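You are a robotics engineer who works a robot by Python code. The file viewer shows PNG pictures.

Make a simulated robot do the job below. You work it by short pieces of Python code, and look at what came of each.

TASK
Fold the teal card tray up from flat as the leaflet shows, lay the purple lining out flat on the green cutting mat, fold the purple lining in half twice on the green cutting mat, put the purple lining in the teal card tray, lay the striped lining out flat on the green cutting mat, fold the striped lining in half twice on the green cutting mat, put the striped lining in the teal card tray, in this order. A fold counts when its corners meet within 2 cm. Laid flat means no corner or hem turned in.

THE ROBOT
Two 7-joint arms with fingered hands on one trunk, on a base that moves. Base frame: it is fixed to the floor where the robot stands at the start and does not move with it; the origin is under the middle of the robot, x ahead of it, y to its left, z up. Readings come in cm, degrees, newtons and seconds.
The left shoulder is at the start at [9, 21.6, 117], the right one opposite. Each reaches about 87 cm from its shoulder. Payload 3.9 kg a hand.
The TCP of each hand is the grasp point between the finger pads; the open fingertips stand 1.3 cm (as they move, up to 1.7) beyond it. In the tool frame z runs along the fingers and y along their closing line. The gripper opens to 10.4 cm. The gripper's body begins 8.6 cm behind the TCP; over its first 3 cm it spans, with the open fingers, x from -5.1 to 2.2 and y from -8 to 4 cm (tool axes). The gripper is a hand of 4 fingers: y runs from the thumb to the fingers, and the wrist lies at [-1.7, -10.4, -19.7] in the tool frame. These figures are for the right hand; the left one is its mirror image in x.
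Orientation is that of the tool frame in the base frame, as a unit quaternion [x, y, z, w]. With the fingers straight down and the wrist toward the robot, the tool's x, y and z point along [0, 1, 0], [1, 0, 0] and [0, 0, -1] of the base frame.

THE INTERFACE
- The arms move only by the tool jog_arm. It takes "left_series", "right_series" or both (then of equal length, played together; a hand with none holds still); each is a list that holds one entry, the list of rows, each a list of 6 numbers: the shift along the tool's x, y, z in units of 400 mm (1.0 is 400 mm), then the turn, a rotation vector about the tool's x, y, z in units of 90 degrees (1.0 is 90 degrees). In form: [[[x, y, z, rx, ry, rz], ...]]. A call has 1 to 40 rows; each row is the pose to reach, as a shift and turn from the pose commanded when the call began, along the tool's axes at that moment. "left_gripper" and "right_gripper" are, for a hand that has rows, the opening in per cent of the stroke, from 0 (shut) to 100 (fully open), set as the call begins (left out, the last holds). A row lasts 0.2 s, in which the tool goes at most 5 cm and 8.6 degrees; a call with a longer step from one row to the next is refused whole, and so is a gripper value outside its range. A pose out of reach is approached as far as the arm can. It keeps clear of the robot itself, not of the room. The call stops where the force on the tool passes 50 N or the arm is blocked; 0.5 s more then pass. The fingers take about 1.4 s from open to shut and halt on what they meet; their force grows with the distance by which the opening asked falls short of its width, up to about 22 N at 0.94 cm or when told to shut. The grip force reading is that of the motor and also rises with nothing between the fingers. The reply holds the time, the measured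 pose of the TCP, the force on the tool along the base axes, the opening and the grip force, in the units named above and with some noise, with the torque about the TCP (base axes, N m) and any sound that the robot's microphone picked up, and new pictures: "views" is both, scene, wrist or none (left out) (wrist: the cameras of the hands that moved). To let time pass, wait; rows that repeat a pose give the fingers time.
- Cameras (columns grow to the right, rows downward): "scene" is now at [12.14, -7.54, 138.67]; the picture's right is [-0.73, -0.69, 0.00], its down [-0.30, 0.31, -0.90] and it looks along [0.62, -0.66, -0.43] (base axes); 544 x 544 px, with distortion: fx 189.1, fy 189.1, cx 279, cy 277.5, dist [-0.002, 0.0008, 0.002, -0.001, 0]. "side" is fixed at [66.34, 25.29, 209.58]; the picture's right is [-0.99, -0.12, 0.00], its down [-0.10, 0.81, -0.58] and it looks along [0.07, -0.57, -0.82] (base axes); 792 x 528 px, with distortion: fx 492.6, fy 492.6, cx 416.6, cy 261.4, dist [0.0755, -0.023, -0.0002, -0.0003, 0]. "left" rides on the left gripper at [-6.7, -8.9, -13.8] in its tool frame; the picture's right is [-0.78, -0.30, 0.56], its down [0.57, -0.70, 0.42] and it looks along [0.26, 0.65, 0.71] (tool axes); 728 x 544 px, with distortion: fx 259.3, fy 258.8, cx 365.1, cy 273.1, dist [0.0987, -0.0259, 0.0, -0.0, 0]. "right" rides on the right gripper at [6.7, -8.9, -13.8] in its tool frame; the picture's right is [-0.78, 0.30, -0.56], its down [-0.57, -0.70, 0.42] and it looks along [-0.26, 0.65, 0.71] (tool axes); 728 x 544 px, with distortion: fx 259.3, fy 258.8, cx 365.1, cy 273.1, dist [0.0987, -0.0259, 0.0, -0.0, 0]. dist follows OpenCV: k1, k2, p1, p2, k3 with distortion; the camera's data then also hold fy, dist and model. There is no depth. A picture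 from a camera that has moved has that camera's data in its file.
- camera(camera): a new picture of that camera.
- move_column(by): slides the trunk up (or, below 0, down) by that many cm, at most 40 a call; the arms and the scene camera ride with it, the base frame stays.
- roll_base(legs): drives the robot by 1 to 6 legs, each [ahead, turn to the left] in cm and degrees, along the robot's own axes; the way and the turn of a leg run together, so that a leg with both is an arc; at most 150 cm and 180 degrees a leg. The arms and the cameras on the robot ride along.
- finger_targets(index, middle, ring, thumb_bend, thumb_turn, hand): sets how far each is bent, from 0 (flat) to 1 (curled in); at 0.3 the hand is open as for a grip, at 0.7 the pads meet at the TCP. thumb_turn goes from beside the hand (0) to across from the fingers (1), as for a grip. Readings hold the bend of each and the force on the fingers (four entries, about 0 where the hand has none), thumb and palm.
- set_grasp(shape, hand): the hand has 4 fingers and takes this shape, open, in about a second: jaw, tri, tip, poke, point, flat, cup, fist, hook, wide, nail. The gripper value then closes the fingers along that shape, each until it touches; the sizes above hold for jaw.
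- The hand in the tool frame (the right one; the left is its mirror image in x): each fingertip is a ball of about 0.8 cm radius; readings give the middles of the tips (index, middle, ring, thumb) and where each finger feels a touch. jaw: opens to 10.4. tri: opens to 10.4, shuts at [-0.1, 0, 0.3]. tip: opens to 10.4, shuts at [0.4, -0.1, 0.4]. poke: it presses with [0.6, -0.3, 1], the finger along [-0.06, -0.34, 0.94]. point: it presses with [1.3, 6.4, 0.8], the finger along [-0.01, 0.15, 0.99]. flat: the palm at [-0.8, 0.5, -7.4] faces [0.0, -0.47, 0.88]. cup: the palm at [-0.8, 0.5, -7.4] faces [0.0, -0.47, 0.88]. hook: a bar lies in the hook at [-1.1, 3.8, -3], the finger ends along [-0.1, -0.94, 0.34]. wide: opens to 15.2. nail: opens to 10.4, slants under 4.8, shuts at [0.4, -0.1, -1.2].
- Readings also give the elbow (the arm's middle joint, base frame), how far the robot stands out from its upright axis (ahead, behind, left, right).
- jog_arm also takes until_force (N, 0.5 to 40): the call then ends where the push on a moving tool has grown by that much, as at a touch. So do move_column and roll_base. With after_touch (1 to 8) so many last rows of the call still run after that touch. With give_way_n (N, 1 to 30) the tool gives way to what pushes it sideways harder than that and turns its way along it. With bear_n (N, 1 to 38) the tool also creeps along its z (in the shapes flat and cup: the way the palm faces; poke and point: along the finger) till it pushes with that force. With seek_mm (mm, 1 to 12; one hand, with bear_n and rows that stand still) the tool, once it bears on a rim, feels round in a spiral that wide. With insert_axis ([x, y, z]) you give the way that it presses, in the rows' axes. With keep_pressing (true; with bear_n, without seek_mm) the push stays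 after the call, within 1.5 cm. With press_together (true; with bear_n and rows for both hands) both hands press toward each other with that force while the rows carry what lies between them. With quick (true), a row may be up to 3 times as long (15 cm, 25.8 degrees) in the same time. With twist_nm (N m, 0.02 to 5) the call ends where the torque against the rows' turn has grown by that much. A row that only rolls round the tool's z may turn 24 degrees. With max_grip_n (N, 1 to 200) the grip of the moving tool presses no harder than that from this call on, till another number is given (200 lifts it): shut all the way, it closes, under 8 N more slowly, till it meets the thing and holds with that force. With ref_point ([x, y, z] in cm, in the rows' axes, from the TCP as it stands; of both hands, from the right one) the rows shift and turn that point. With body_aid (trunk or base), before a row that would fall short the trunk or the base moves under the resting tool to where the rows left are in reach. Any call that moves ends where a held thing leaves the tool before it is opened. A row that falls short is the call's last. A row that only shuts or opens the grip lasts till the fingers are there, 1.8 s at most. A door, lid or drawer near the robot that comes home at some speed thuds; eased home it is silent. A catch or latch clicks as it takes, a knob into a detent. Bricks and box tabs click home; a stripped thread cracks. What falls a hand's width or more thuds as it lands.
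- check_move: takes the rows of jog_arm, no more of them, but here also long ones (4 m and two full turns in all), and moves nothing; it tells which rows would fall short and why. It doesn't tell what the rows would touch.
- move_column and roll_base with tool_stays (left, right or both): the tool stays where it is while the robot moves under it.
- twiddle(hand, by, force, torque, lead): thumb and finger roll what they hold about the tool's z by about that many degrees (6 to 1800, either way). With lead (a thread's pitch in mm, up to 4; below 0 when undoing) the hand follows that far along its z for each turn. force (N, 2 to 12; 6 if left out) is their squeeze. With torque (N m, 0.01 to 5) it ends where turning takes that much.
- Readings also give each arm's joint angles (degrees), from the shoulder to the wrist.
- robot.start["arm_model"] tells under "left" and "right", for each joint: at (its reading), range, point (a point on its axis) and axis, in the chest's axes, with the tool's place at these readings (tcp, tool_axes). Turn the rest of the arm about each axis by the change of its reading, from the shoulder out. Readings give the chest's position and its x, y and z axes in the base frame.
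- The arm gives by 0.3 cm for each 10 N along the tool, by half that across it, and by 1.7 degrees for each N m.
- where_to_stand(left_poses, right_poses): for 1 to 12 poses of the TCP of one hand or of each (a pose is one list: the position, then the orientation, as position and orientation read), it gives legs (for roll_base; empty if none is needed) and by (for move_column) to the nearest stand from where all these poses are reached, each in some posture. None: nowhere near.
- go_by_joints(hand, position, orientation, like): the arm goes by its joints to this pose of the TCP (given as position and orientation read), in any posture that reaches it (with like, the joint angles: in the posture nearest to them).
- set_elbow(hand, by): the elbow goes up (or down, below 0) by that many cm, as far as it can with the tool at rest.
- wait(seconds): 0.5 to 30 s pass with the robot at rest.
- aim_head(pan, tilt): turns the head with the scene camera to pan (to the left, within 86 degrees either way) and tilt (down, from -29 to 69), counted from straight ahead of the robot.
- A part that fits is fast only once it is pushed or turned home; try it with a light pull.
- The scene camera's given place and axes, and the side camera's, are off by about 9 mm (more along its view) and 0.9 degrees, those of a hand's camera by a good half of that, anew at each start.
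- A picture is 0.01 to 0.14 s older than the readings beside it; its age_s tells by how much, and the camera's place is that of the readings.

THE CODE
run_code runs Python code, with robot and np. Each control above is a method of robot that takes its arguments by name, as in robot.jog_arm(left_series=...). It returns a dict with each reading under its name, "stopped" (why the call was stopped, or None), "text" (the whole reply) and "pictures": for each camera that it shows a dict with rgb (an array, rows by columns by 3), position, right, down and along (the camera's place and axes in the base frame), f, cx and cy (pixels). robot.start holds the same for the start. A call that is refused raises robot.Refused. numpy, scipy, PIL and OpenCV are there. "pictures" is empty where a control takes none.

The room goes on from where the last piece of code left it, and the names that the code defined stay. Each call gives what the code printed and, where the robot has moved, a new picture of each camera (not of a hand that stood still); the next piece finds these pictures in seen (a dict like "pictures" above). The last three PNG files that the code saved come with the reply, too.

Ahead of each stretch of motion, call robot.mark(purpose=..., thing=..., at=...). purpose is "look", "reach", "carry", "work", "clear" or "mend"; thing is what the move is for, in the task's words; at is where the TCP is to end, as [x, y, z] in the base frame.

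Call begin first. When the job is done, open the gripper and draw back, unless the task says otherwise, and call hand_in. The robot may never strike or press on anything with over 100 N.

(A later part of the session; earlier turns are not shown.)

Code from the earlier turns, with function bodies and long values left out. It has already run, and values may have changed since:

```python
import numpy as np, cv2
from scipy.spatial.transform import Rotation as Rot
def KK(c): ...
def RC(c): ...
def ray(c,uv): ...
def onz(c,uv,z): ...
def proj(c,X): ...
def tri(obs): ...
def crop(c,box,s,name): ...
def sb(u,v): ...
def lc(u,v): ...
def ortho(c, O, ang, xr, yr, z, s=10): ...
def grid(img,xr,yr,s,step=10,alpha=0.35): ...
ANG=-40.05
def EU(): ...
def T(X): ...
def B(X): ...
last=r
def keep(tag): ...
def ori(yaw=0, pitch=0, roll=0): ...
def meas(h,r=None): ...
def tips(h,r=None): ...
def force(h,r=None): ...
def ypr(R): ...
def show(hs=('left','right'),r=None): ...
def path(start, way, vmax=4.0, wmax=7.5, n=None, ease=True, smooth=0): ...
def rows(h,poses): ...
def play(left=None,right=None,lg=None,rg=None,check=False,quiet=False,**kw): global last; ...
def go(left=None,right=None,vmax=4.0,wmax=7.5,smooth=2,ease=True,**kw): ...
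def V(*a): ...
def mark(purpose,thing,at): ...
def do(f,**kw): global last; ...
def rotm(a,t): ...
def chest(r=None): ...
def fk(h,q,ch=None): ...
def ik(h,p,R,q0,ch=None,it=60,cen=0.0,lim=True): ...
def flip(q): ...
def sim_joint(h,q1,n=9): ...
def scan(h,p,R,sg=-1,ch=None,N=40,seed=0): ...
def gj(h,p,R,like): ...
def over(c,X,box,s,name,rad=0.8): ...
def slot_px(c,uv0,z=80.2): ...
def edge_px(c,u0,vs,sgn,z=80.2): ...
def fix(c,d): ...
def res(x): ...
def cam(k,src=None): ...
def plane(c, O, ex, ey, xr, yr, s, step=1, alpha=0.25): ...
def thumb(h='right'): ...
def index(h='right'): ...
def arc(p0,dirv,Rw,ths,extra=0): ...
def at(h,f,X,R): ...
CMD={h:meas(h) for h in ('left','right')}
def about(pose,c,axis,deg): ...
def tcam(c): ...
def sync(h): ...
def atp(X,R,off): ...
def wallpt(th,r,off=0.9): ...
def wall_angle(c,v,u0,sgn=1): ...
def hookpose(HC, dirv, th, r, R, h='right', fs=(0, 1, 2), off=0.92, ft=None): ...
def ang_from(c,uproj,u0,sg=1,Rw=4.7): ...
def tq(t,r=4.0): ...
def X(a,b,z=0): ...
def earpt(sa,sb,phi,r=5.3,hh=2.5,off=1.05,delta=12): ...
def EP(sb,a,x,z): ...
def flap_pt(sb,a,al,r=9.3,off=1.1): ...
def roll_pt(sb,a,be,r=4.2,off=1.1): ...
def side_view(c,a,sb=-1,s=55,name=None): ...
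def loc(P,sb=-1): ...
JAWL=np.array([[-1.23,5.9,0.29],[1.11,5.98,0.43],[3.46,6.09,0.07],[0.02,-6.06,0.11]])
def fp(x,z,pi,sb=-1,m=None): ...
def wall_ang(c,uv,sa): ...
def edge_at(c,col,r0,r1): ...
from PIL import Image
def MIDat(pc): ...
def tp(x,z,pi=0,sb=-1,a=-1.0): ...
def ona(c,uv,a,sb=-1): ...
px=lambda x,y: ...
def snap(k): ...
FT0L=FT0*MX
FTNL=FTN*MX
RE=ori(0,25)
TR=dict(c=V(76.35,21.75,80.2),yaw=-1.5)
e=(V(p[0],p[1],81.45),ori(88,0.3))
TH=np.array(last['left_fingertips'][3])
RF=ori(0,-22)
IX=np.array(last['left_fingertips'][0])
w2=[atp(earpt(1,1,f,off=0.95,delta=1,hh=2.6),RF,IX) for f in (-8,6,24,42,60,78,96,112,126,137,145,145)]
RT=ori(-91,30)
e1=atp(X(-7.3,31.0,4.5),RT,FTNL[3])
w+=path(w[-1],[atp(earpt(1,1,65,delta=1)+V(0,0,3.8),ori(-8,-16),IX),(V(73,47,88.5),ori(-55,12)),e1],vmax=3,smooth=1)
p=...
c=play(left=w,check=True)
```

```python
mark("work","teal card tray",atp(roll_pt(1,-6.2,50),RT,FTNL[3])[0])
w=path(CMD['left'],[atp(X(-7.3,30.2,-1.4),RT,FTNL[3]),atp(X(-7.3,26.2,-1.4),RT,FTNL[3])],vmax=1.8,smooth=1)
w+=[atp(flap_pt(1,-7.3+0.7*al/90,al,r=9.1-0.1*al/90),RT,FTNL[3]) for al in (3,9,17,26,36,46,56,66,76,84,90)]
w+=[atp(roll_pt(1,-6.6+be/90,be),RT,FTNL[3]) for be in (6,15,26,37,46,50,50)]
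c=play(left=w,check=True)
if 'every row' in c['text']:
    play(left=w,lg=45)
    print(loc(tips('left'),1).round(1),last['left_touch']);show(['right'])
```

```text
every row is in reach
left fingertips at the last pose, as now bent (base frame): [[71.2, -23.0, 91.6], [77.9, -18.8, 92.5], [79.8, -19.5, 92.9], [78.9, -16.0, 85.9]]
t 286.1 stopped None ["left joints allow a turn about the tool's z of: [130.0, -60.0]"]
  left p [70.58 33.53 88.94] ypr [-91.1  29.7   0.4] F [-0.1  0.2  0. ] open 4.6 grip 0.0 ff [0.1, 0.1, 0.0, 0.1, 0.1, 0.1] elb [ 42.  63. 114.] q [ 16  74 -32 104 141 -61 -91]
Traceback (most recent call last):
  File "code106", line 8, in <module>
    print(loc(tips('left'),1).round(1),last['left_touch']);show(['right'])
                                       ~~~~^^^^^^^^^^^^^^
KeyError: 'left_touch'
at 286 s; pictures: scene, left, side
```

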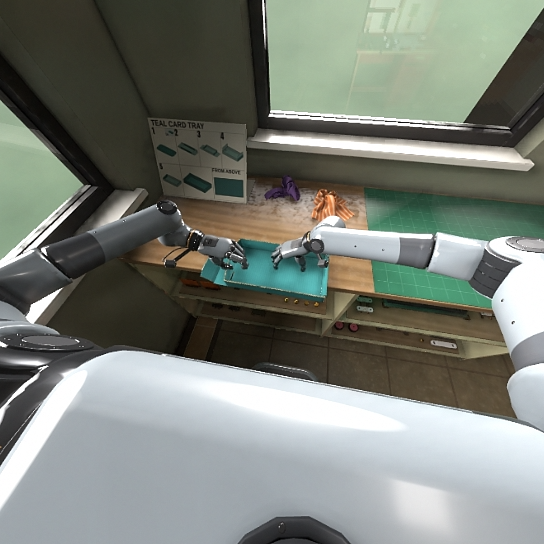

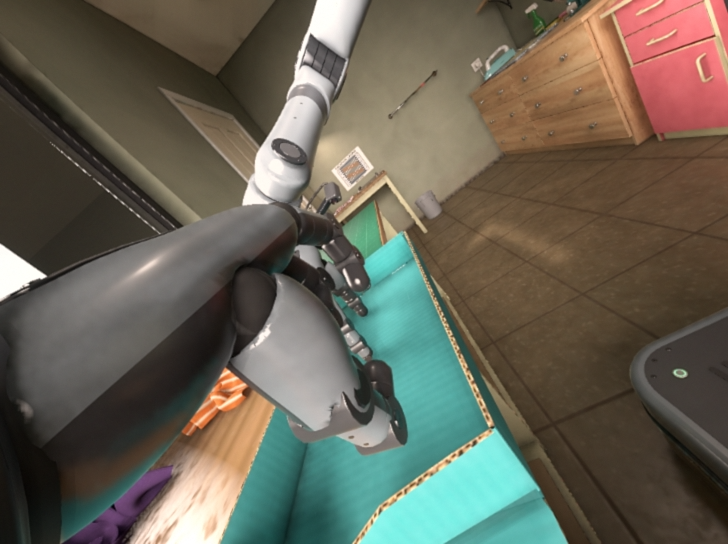

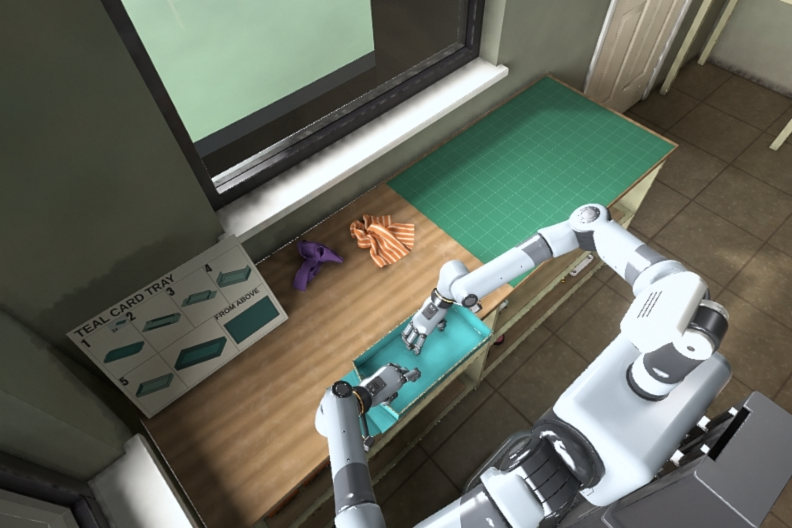

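```python
cs=cam('scene');cd=cam('side');cr=snap('right')
crop(cs,(185,225,275,305),11,'a.png');crop(cd,(310,340,430,450),8,'b.png');Image.fromarray(cr['rgb']).crop((280,40,560,260)).resize((1120,880),Image.LANCZOS).save('c.png')
show();print(loc(tips('left'),1).round(1),last['left_fingertips'])
```

```text
t 286.1 stopped None ["left joints allow a turn about the tool's z of: [130.0, -60.0]"]
  left p [70.58 33.53 88.94] ypr [-91.1  29.7   0.4] F [-0.1  0.2  0. ] open 4.6 grip 0.0 ff [0.1, 0.1, 0.0, 0.1, 0.1, 0.1] elb [ 42.  63. 114.] q [ 16  74 -32 104 141 -61 -91]
  right p [78.3 17.9 81.4] ypr [87.7  0.7 -0.5] F [-0.7 -1.  13.7] open 8.15 grip 0.1 ff [0.1, 8.9, 0.0, 0.0, 5.2, 0.0] elb [ 61. -19. 115.] q [ 66  39 -87  94  90 -34 -28]
[[-7.1  7.5 11.3]
 [-5.   3.  12.5]
 [-3.1  2.3 13.1]
 [-6.1  2.1  8.3]] [[-1.05, 2.91, -1.26], [1.08, -0.39, -4.6], [3.02, -0.71, -5.37], [-0.01, -3.2, -1.34]]
at 286 s; pictures: a.png, b.png, c.png
```

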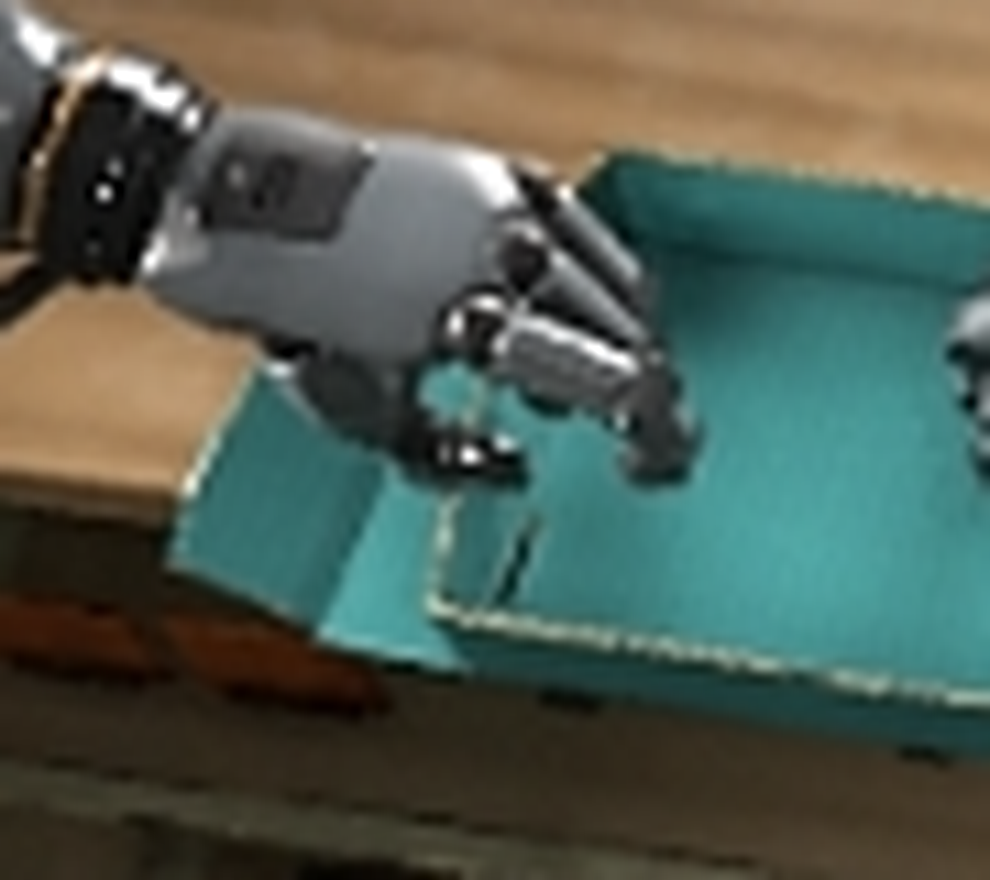

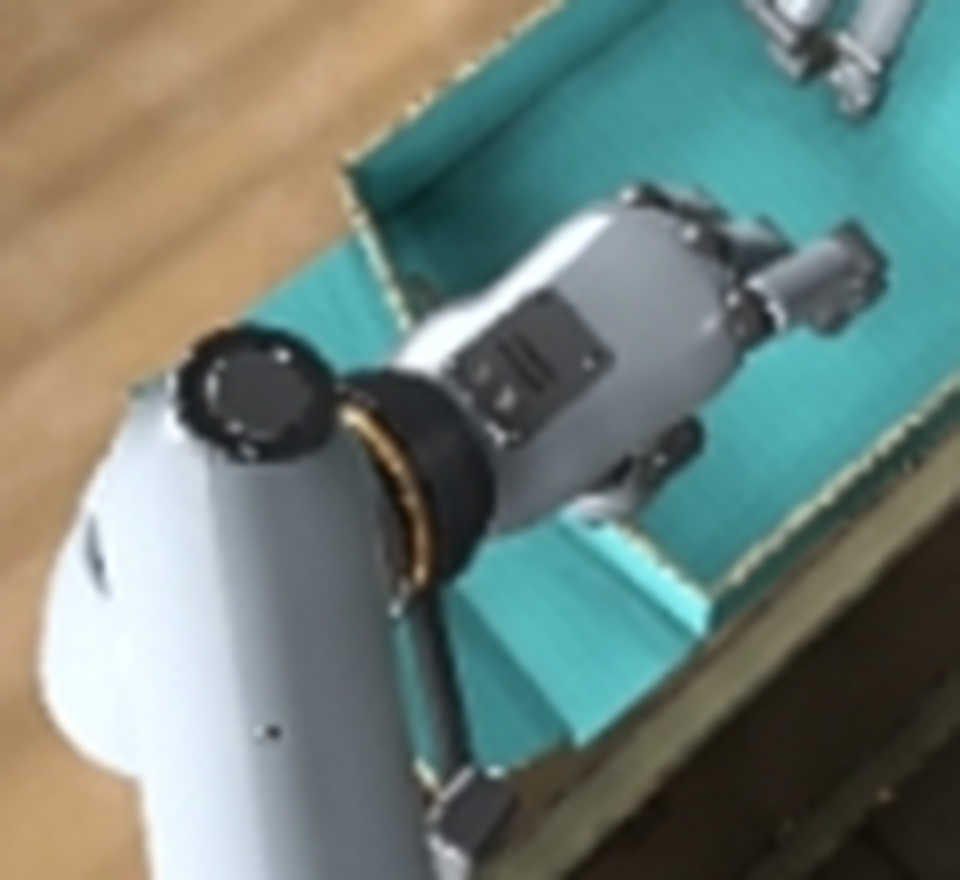

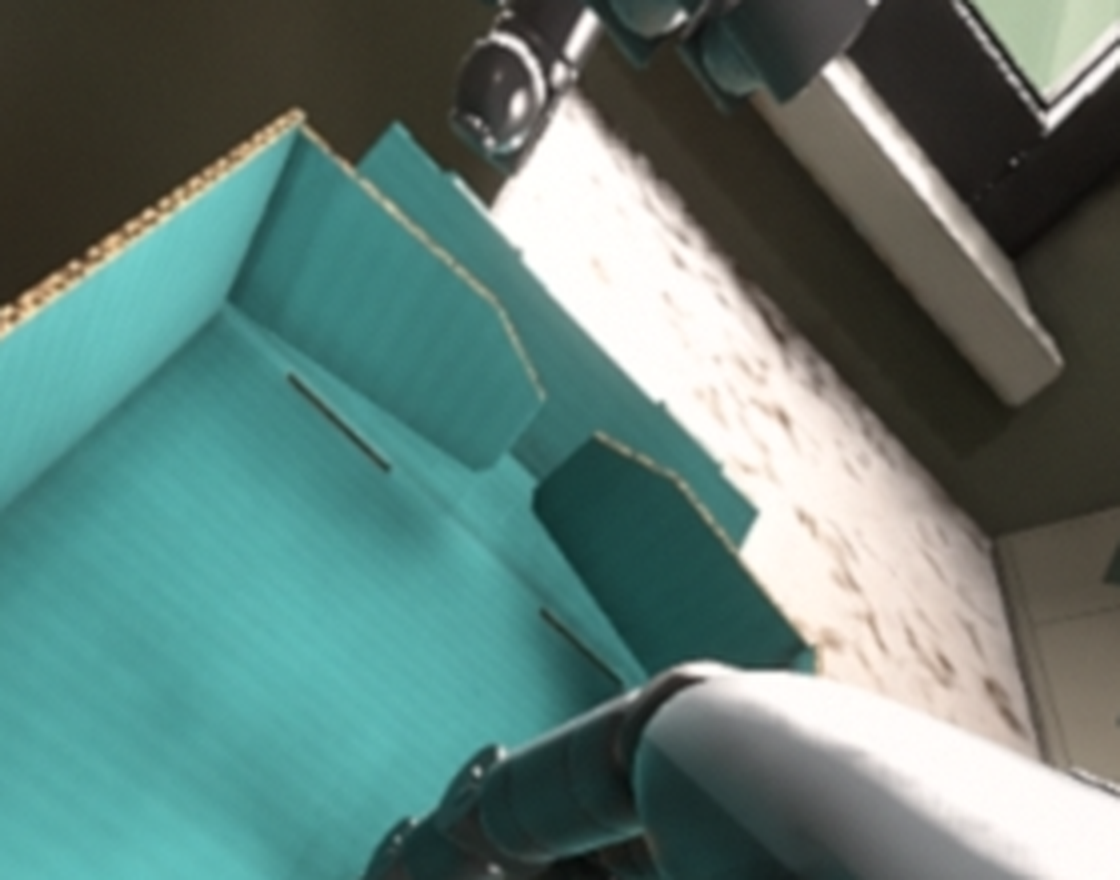

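```python
def ray_t(c,uv):
    o,d=ray(c,uv);Rz=Rot.from_euler('z',-TR['yaw'],degrees=True);return Rz.apply(T(o)-TR['c']),Rz.apply(T(d))
pr=lambda x,y:(280+x/4-.4,40+y/4-.4)
def onh(c,uv,z):
    o,d=ray_t(c,uv);q=o+d*(z-o[2])/d[2];return V(q[0],17.2-q[1],q[2])
for nm,p,zs in [('near hinge bot',pr(228,300),(0,.3)),('near hinge top',pr(298,130),(4.3,4.6)),('near bot corner',pr(480,468),(.3,.6,.9,1.2)),('near top1',pr(497,303),(4.2,4.5)),('near tip top',pr(543,398),(2.8,3.2,3.6)),
  ('far bot',pr(533,500),(.3,.6,.9,1.2)),('far tip top',pr(598,435),(2.8,3.2,3.6)),('far top1',pr(682,480),(4.2,4.5))]:
    print(nm,[onh(cr,p,z).round(2).tolist() for z in zs])
print([ona(cr,pr(397,123),a,1).round(2) for a in (-8.5,-8.7)],[ona(cr,pr(757,512),a,1).round(2) for a in (8.5,8.7)])
ps=lambda x,y:(185+x/11-.45,225+y/11-.45)
print('scene flap corner',ona(cs,ps(172,565),-8.6,1).round(2),'crease',ona(cs,ps(320,635),-9.1,1).round(2))
print(tri([(cr,pr(397,123)),(cs,ps(172,565))]),loc(T(tri([(cr,pr(397,123)),(cs,ps(172,565))])[0]),1))
```

```text
near hinge bot [[-9.08, -0.1, 0.0], [-8.99, 0.5, 0.3]]
near hinge top [[-9.47, 0.2, 4.3], [-9.33, 1.04, 4.6]]
near bot corner [[-0.78, -2.86, 0.3], [-0.86, -2.19, 0.6], [-0.94, -1.51, 0.9], [-1.02, -0.83, 1.2]]
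near top1 [[-3.41, -1.8, 4.2], [-3.45, -0.9, 4.5]]
near tip top [[-0.66, -3.39, 2.8], [-0.8, -2.29, 3.2], [-0.93, -1.18, 3.6]]
far bot [[1.28, -3.85, 0.3], [1.15, -3.15, 0.6], [1.03, -2.45, 0.9], [0.9, -1.75, 1.2]]
far tip top [[1.46, -4.43, 2.8], [1.25, -3.28, 3.2], [1.05, -2.14, 3.6]]
far top1 [[3.82, -2.56, 4.2], [3.58, -1.64, 4.5]]
[array([-8.5 , -8.26,  3.39]), array([ -8.7 , -10.29,   2.78])] [array([ 8.5 , -9.89,  2.78]), array([  8.7, -10.5,   2.6])]
scene flap corner [-8.6  -8.9   2.77] crease [-9.1  -4.39  0.49]
(array([83.16, -7.33, 83.37]), [0.13, 0.13]) [[-8.66 -8.74  3.17]]
at 286 s; pictures: none, as the robot has not moved
```

```python
RO=ori(4.4,1.0)
def op(a,x,z=2.7): return (EP(1,a+0.1,x-0.62,z),RO)
p,R=CMD['left']
w=path(CMD['left'],[(EP(1,-3,-0.5,9.5),ori(-45,16)),op(0,-2.5,7.5),op(0,-2.5,3.2)],vmax=2.5,wmax=8,smooth=1)
w2=[op(*q) for q in [(0,-1.5),(0,0),(0,1.6),(0.3,3.3),(0.7,5.0),(1.1,6.3),(1.55,7.0),(1.55,7.0),(0.5,7.0),(-0.6,7.0),(-1.35,7.0),(-1.35,7.0),(-1.35,7.0),(-0.7,5.6),(-0.2,3.8),(0,2.0),(0,0.5),(0,-0.8,3.2),(0,-1.6,5),(0,-2.4,7)]]
RT=ori(-91,35)
e1=atp(EP(1,-7.3,-14,3.0),RT,FTNL[3])
w3=path(w2[-1],[(EP(1,-3,-6.5,8.2),ori(-40,16)),e1],vmax=2.5,wmax=8,smooth=1)
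for p,R in w+w2[::3]+w3: print(loc(p+FT0L[[0,3]]@R.T,1).round(1).tolist())
c=play(left=w+w2,check=True)
if 'every row' in c['text']:
    mark("mend","teal card tray",op(0,7)[0])
    play(left=w+w2[:13],lg=100)
    cr=snap('right');Image.fromarray(cr['rgb']).crop((280,40,560,260)).resize((1120,880),Image.LANCZOS).save('c.png')
    play(left=w2[13:])
    cr=snap('right');Image.fromarray(cr['rgb']).crop((280,40,560,260)).resize((1120,880),Image.LANCZOS).save('d.png')
```

```text
[[-6.7, 10.7, 11.4], [-6.1, 0.2, 5.8]]
[[-5.8, 10.1, 11.3], [-6.3, -0.5, 6.0]]
[[-4.7, 9.3, 11.2], [-6.5, -1.4, 6.3]]
[[-3.5, 8.3, 11.2], [-6.7, -2.2, 6.7]]
[[-2.4, 7.2, 11.1], [-6.9, -3.0, 7.0]]
[[-1.2, 6.0, 10.9], [-7.1, -3.7, 7.3]]
[[-0.1, 4.8, 10.8], [-7.2, -4.2, 7.6]]
[[1.0, 3.8, 10.5], [-7.3, -4.3, 7.7]]
[[2.0, 2.9, 10.0], [-7.3, -4.2, 7.6]]
[[2.9, 2.0, 9.5], [-7.2, -3.9, 7.6]]
[[3.8, 1.0, 9.0], [-7.1, -3.6, 7.5]]
[[4.6, -0.0, 8.5], [-6.8, -3.3, 7.5]]
[[5.3, -1.1, 7.9], [-6.5, -2.9, 7.4]]
[[5.8, -2.2, 7.0], [-6.1, -2.5, 6.9]]
[[6.0, -2.5, 5.6], [-5.9, -2.4, 5.6]]
[[6.0, -2.5, 4.0], [-5.9, -2.5, 4.1]]
[[6.0, -2.5, 3.0], [-5.9, -2.5, 3.0]]
[[6.0, -1.5, 2.5], [-5.9, -1.5, 2.5]]
[[6.3, 3.3, 2.5], [-5.6, 3.3, 2.5]]
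[[7.5, 7.0, 2.5], [-4.3, 7.0, 2.5]]
[[5.4, 7.0, 2.5], [-6.5, 7.0, 2.5]]
[[4.6, 7.0, 2.5], [-7.2, 7.0, 2.5]]
[[6.0, 2.0, 2.5], [-5.9, 2.0, 2.5]]
[[6.0, -1.6, 4.8], [-5.9, -1.6, 4.8]]
[[5.7, -2.4, 7.0], [-6.1, -2.9, 6.8]]
[[5.3, -2.3, 7.3], [-6.5, -3.9, 6.8]]
[[4.6, -2.1, 7.7], [-6.9, -5.1, 6.7]]
[[3.7, -2.0, 8.2], [-7.2, -6.4, 6.6]]
[[2.8, -1.9, 8.6], [-7.4, -7.7, 6.6]]
[[1.8, -1.9, 9.1], [-7.5, -8.9, 6.5]]
[[0.7, -2.0, 9.3], [-7.5, -10.1, 6.2]]
[[-0.5, -2.3, 9.1], [-7.6, -11.1, 5.6]]
[[-1.8, -2.6, 8.8], [-7.6, -12.1, 4.7]]
[[-3.1, -3.0, 8.4], [-7.6, -12.9, 3.8]]
[[-4.4, -3.5, 8.1], [-7.6, -13.7, 2.9]]
[[-5.7, -4.2, 7.7], [-7.5, -14.4, 2.0]]
[[-6.9, -4.8, 7.3], [-7.3, -15.0, 1.2]]
[[-7.9, -5.4, 7.0], [-7.3, -15.4, 0.5]]
[[-8.4, -5.8, 6.8], [-7.3, -15.6, 0.2]]
every row is in reach
left fingertips at the last pose, as now bent (base frame): [[87.8, -19.8, 88.5], [86.2, -16.1, 91.8], [87.0, -14.4, 92.6], [83.3, -15.4, 88.5]]
t 293.3 stopped None ["left joints allow a turn about the tool's z of: [250.0, -90.0]"]
  left p [75.34 32.73 82.92] ypr [4.5 1.2 0.1] F [ 0.3 -0.   0. ] open 10.38 grip 0.1 ff [0.3, 0.0, 0.0, 0.0, 0.6, 0.0] elb [34. 49. 97.] q [ -6  29 -29 121  -4 -71  44]
t 295.0 stopped None ["left joints allow a turn about the tool's z of: [230.0, -90.0]"]
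  left p [76.82 42.17 87.15] ypr [ 4.5  1.3 -0. ] F [ 0.1 -0.  -0.1] open 10.4 grip 0.1 ff [0.0, 0.0, 0.0, 0.0, 0.1, 0.1] elb [ 33.  53. 100.] q [ -8  39 -15 125  14 -71  36]
at 295 s; pictures: scene, left, side, c.png, d.png
```

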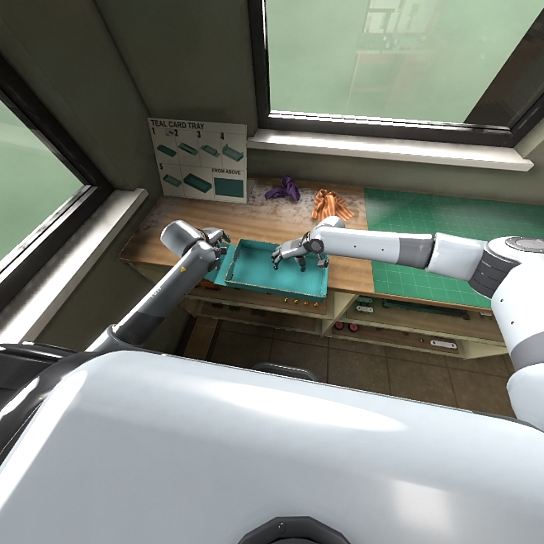

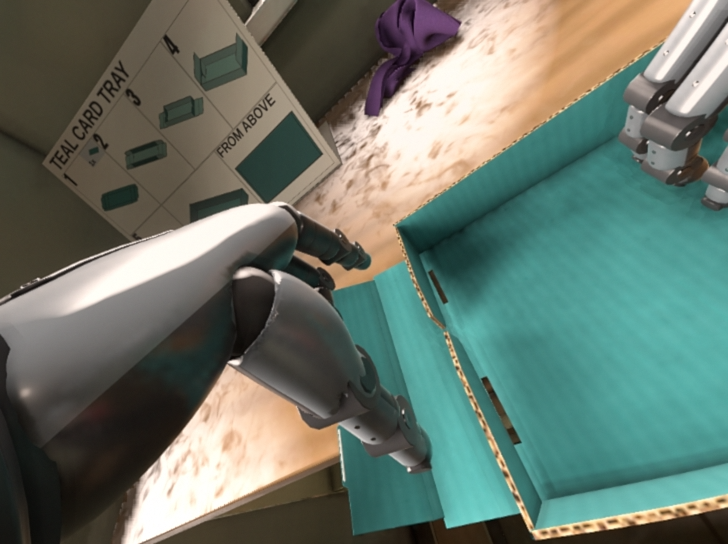

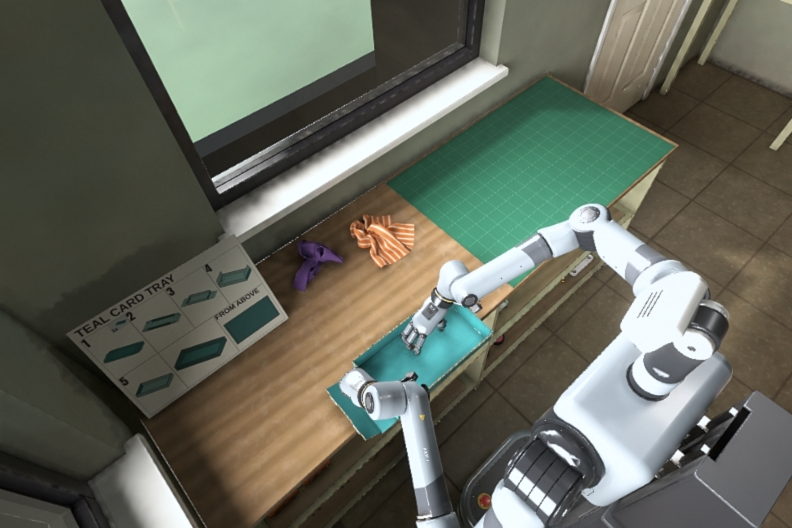

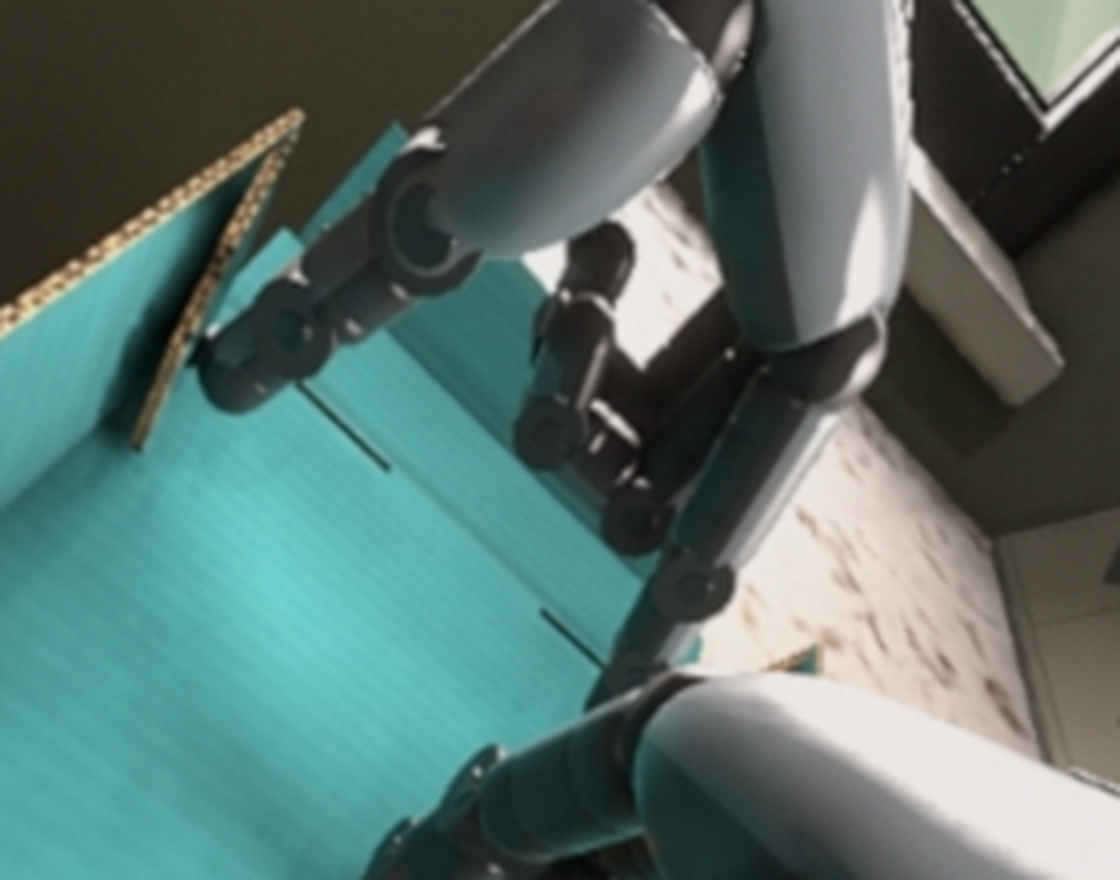

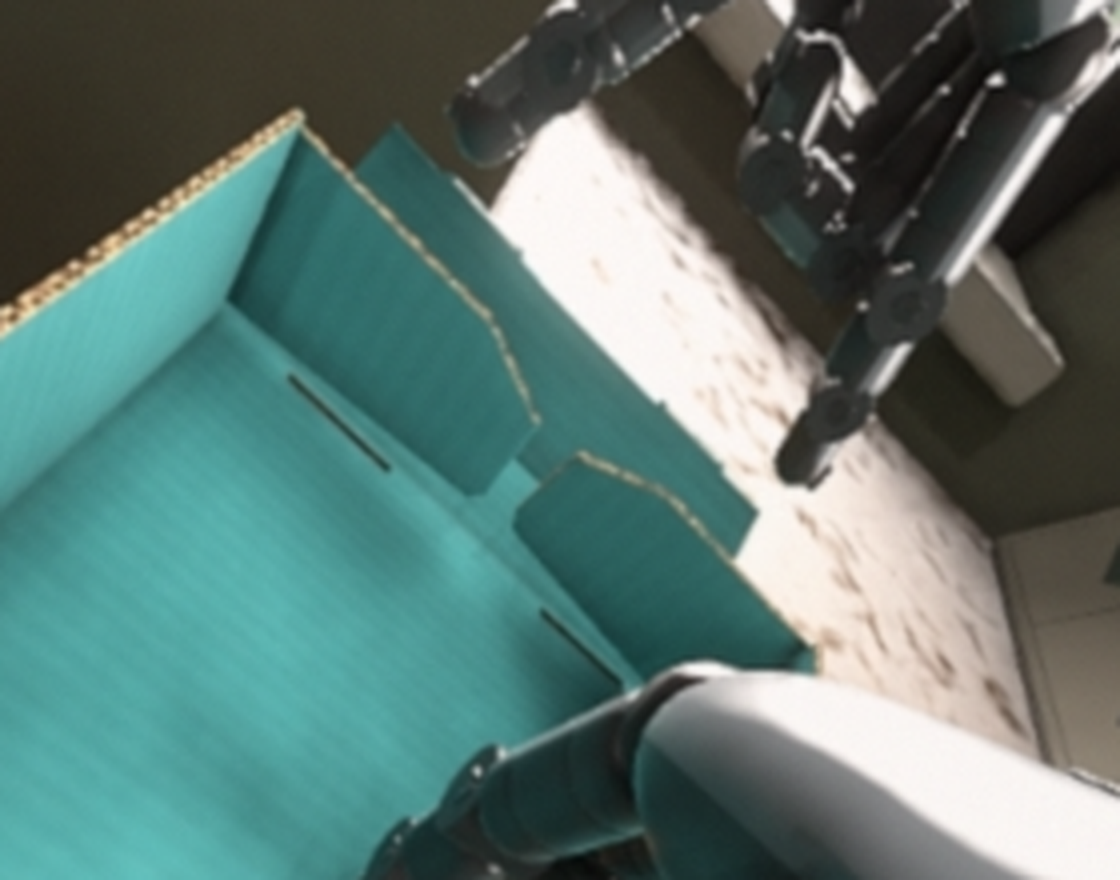

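```python
print(onh(cr,pr(473,493),1.0).round(2),onh(cr,pr(515,525),1.0).round(2))
RT=ori(-91,35);THN=V(0,-3.15,-1.32)
def pol(ang,r=7.3,a=-7.1): t=np.radians(ang);return atp(EP(1,a,-r*np.cos(t),r*np.sin(t)),RT,THN)
e1=atp(EP(1,-7.1,-12.6,2.2),RT,THN)
w3=path(CMD['left'],[(EP(1,-3,-7,8.2),ori(-45,18)),(e1[0]+V(0,0.6,1.0),RT),atp(EP(1,-7.1,-10.5,0.9),RT,THN),atp(EP(1,-7.1,-7.6,0.6),RT,THN)],vmax=2.2,wmax=8,smooth=1)
w4=[pol(a) for a in (9,16,24,33,42,50,55,55)]
for p,R in w3+w4: print(loc(p+FTNL[[0,1,3]]@R.T,1).round(1).tolist())
c=play(left=w3+w4,check=True)
if 'every row' in c['text']:
    mark("work","teal card tray",w4[-1][0])
    play(left=w3+w4,lg=45)
    print(loc(tips('left'),1).round(1),last.get('left_touch'))
    cr=snap('right');Image.fromarray(cr['rgb']).crop((280,40,560,260)).resize((1120,880),Image.LANCZOS).save('d.png')
    side_view(cam('left',{'left':robot.camera(camera='left')['pictures']['left']}),-9.0,1,name='a.png')
```

```text
[-0.82  0.16  1.  ] [ 0.76 -0.2   1.  ]
[[2.9, -2.5, 8.4], [-0.8, -4.4, 11.7], [-3.2, -3.0, 8.3]]
[[2.5, -2.7, 8.6], [-1.1, -5.0, 11.7], [-3.6, -3.8, 8.3]]
[[1.8, -2.9, 8.9], [-1.6, -5.7, 11.9], [-4.0, -4.7, 8.3]]
[[1.1, -3.2, 9.2], [-2.0, -6.4, 12.0], [-4.5, -5.7, 8.4]]
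[[0.4, -3.5, 9.5], [-2.5, -7.2, 12.1], [-4.8, -6.7, 8.4]]
[[-0.4, -3.9, 9.8], [-2.9, -7.9, 12.2], [-5.1, -7.7, 8.4]]
[[-1.3, -4.3, 10.0], [-3.3, -8.6, 12.3], [-5.4, -8.6, 8.4]]
[[-2.2, -4.7, 9.9], [-3.7, -9.3, 12.0], [-5.6, -9.5, 8.1]]
[[-3.1, -5.1, 9.5], [-4.1, -10.0, 11.4], [-5.9, -10.2, 7.4]]
[[-4.1, -5.6, 9.0], [-4.5, -10.7, 10.6], [-6.2, -10.9, 6.6]]
[[-5.1, -6.1, 8.4], [-4.9, -11.3, 9.8], [-6.5, -11.6, 5.7]]
[[-6.1, -6.7, 7.8], [-5.3, -11.8, 9.0], [-6.7, -12.1, 4.9]]
[[-7.0, -7.3, 7.3], [-5.6, -12.4, 8.3], [-6.9, -12.7, 4.1]]
[[-7.8, -7.5, 6.5], [-5.8, -12.4, 7.3], [-7.0, -12.6, 3.1]]
[[-8.0, -6.4, 5.4], [-5.9, -11.3, 6.2], [-7.2, -11.5, 2.0]]
[[-8.0, -4.8, 4.5], [-5.9, -9.6, 5.3], [-7.2, -9.9, 1.1]]
[[-8.0, -3.4, 4.1], [-5.9, -8.2, 4.9], [-7.2, -8.5, 0.7]]
[[-8.0, -2.4, 4.0], [-5.9, -7.3, 4.8], [-7.2, -7.5, 0.6]]
[[-8.0, -2.1, 4.6], [-5.9, -6.9, 5.4], [-7.2, -7.2, 1.2]]
[[-8.0, -1.9, 5.4], [-5.9, -6.7, 6.2], [-7.2, -7.0, 2.0]]
[[-8.0, -1.5, 6.4], [-5.9, -6.3, 7.2], [-7.2, -6.6, 3.0]]
[[-8.0, -1.0, 7.4], [-5.9, -5.8, 8.2], [-7.2, -6.1, 4.0]]
[[-8.0, -0.3, 8.3], [-5.9, -5.1, 9.1], [-7.2, -5.4, 4.9]]
[[-8.0, 0.5, 9.0], [-5.9, -4.4, 9.8], [-7.2, -4.6, 5.6]]
[[-8.0, 1.0, 9.4], [-5.9, -3.9, 10.2], [-7.2, -4.1, 6.0]]
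[[-8.0, 1.0, 9.4], [-5.9, -3.9, 10.2], [-7.2, -4.1, 6.0]]
every row is in reach
left fingertips at the last pose, as now bent (base frame): [[75.0, -17.0, 90.0], [81.9, -12.6, 90.5], [83.8, -13.3, 91.0], [82.4, -10.4, 83.3]]
t 300.5 stopped None ["left joints allow a turn about the tool's z of: [110.0, -70.0]"]
  left p [69.64 40.25 86.85] ypr [-91.   34.7   0.3] F [-0.2  4.1 -1.1] open 4.7 grip 0.1 ff [0.1, 0.0, 2.2, 0.1, 5.8, 0.1] elb [ 38.  58. 104.] q [  0  50  -1  94 122 -88 -88]
[[-8.1  0.7  9.4]
 [-6.2 -4.  10.2]
 [-4.2 -4.8 10.7]
 [-7.3 -4.6  5.8]] [None, None, [2.98, -1.07, -3.6], [0.4, -2.62, -0.43]]
at 301 s; pictures: scene, left, side, d.png, a.png
```

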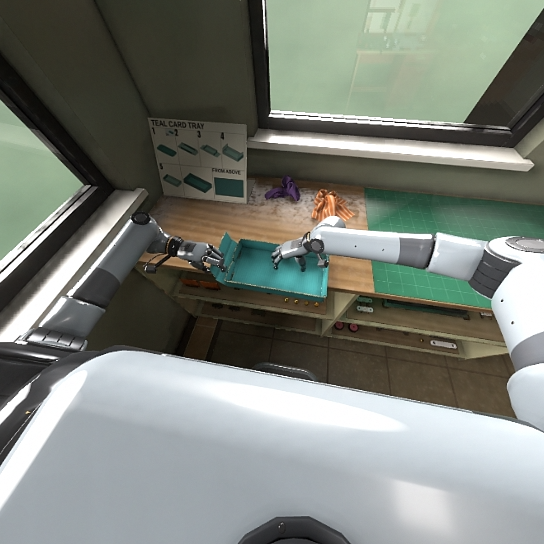

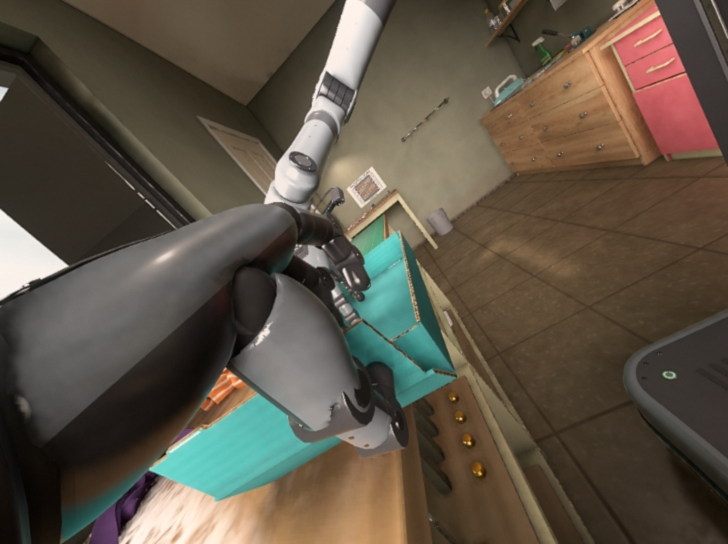

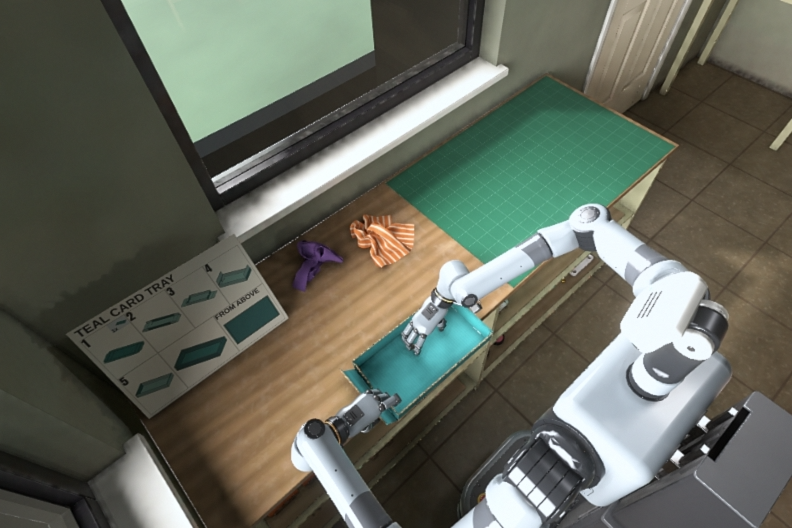

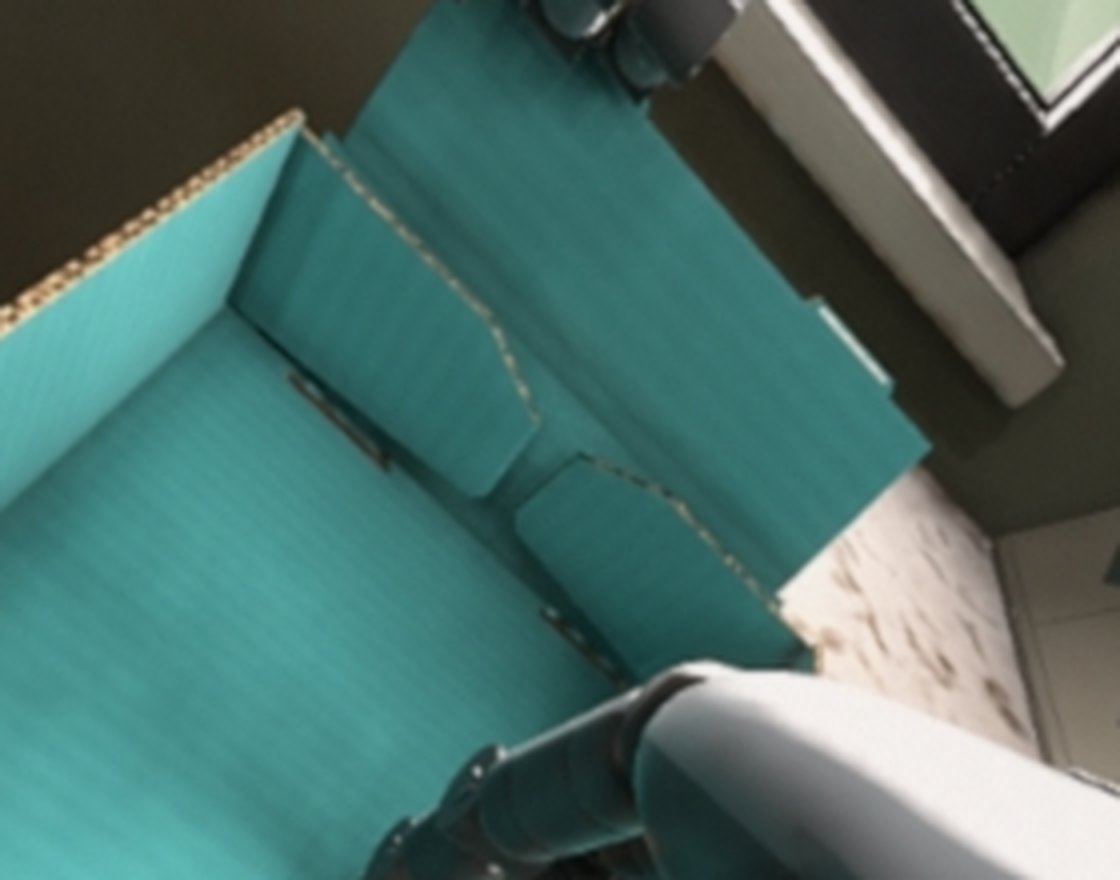

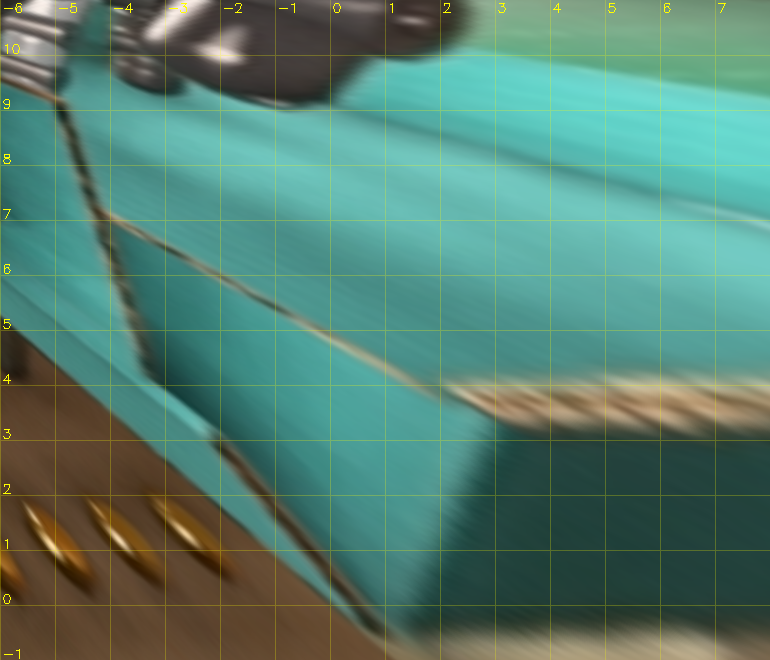

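```python
def pol(ang,r,pi,a=-7.0): t=np.radians(ang);return atp(EP(1,a,-r*np.cos(t),r*np.sin(t)),ori(-91,pi),THN)
w=[pol(*q) for q in [(59,7.7,33),(66,8.1,31),(74,8.4,30),(82,8.6,30),(89,8.7,30),(96,8.7,30),(102,8.7,30),(106,8.6,30),(106,8.6,30)]]
mark("work","teal card tray",w[-1][0])
play(left=w)
print(loc(tips('left'),1).round(1),last.get('left_touch'))
cr=snap('right');Image.fromarray(cr['rgb']).crop((280,20,560,260)).resize((1120,960),Image.LANCZOS).save('d.png')
cs=snap('scene');crop(cs,(185,225,275,305),11,'a.png')
```

```text
t 302.4 stopped None ["left joints allow a turn about the tool's z of: [130.0, -210.0]"]
  left p [69.55 33.66 88.95] ypr [-91.5  29.8   0.5] F [-0.3  2.   0.4] open 4.67 grip 0.2 ff [0.1, 0.0, 0.0, 0.0, 1.6, 0.0] elb [ 37.  58. 104.] q [  0  51  -6 108 116 -77 -78]
[[-8.1  7.6 11.3]
 [-6.1  3.  12.6]
 [-4.1  2.2 13.1]
 [-7.1  2.   8.2]] [None, None, None, [-0.57, -2.77, -0.37]]
at 302 s; pictures: scene, left, side, d.png, a.png
```

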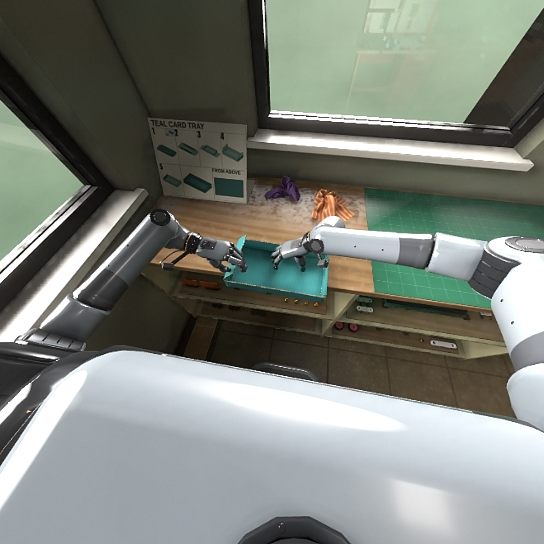

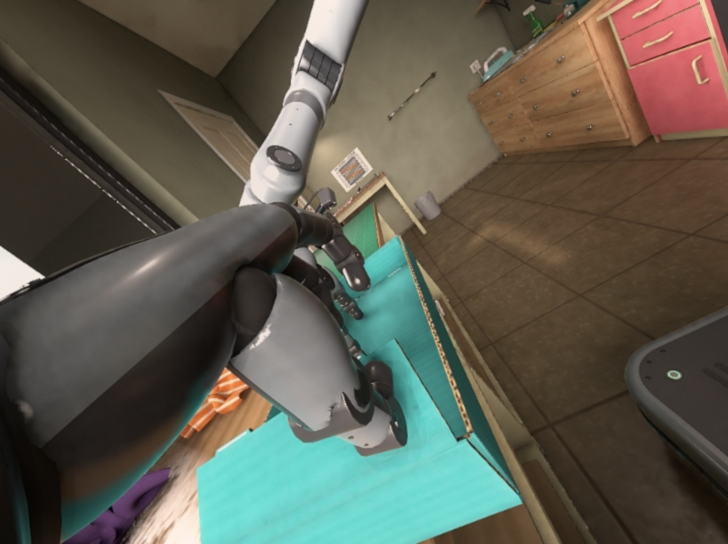

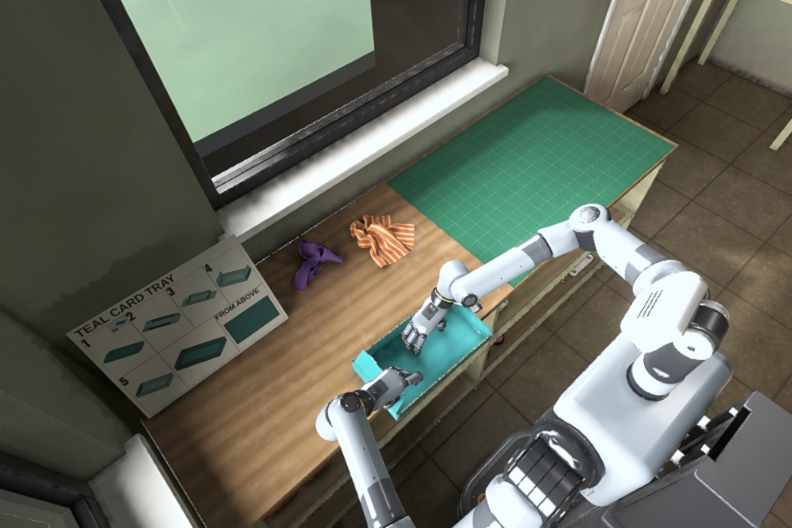

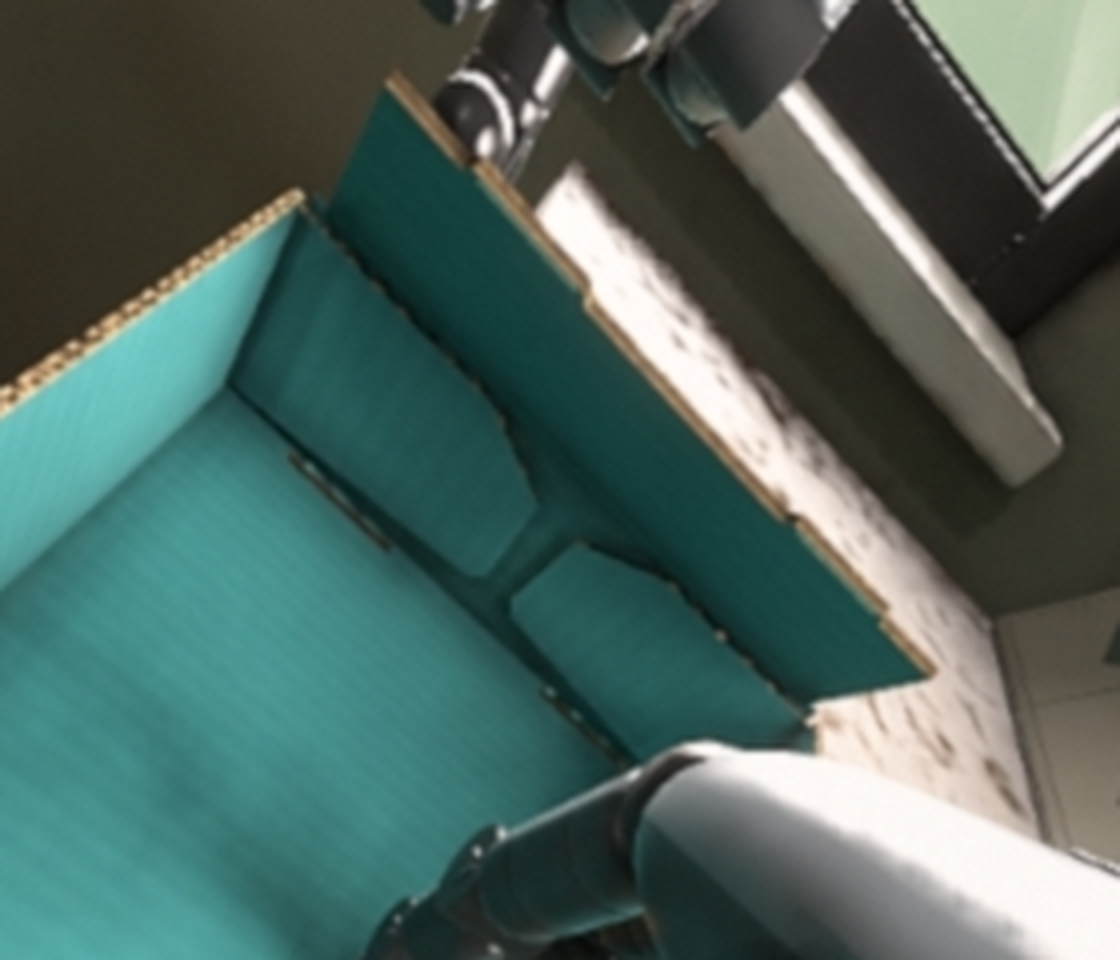

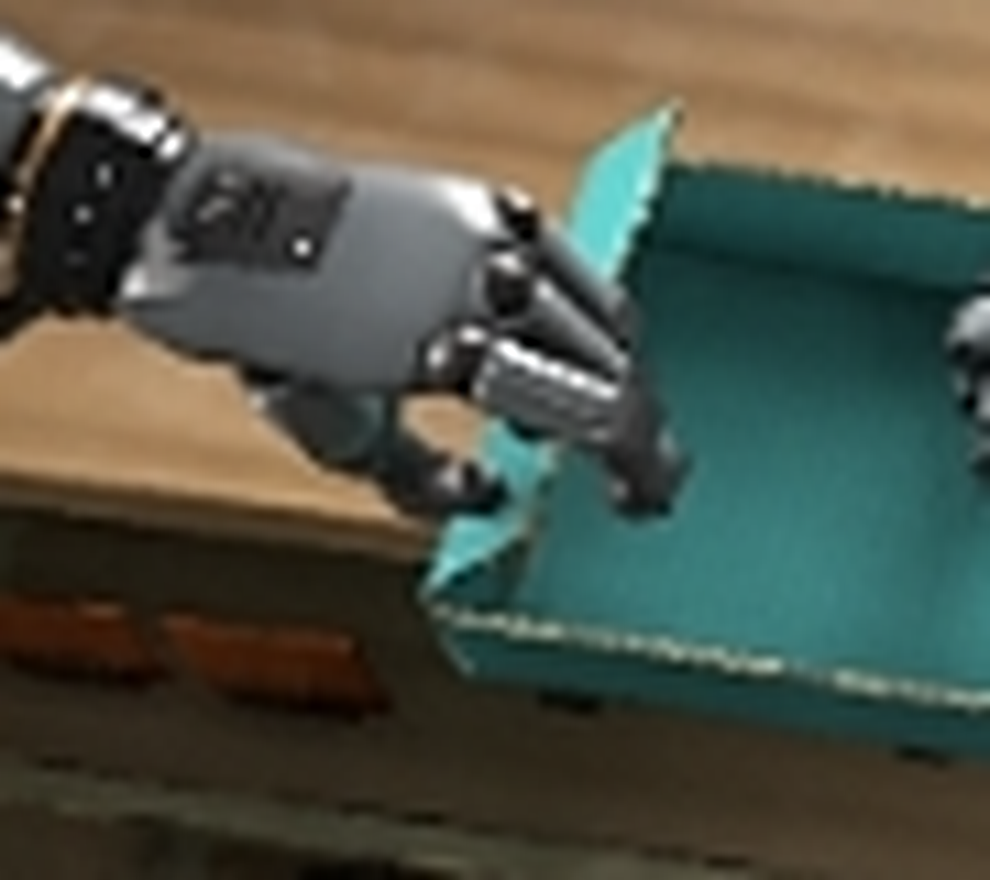

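```python
def th(a,x,z,pi): return atp(EP(1,a,x,z),ori(-91.5,pi),THN)
w=path(CMD['left'],[th(-6.5,-0.5,8.7,30),th(-5.5,-4.5,8.5,30),th(-3.5,-8,9.4,27),th(-1.2,-12.8,10.0,21)],vmax=2.2,smooth=1)
mark("reach","teal card tray",w[-1][0])
play(left=w)
do('set_grasp',shape='jaw',hand='left')
print(loc(tips('left'),1).round(1))
cr=snap('right');Image.fromarray(cr['rgb']).crop((280,20,560,260)).resize((1120,960),Image.LANCZOS).save('d.png')
cl=snap('left');side_view(cl,-8.8,1,name='a.png');cs=snap('scene');crop(cs,(185,225,275,305),11,'b.png')
```

```text
t 304.8 stopped None ["left joints allow a turn about the tool's z of: [100.0, -230.0]"]
  left p [75.9  48.45 90.18] ypr [-91.7  20.7   0.3] F [-0.1 -1.6 -0.2] open 4.74 grip 0.1 ff [0.1, 0.0, 0.0, 0.0, 0.0, 0.1] elb [ 43.  59. 108.] q [ 15  57  -4  82 115 -94 -86]
[[ -2.4  -3.9  11.7]
 [ -0.1  -4.1  11.6]
 [  2.2  -4.3  11.7]
 [ -1.1 -14.9   7.9]]
at 306 s; pictures: scene, left, side, d.png, a.png, b.png
```

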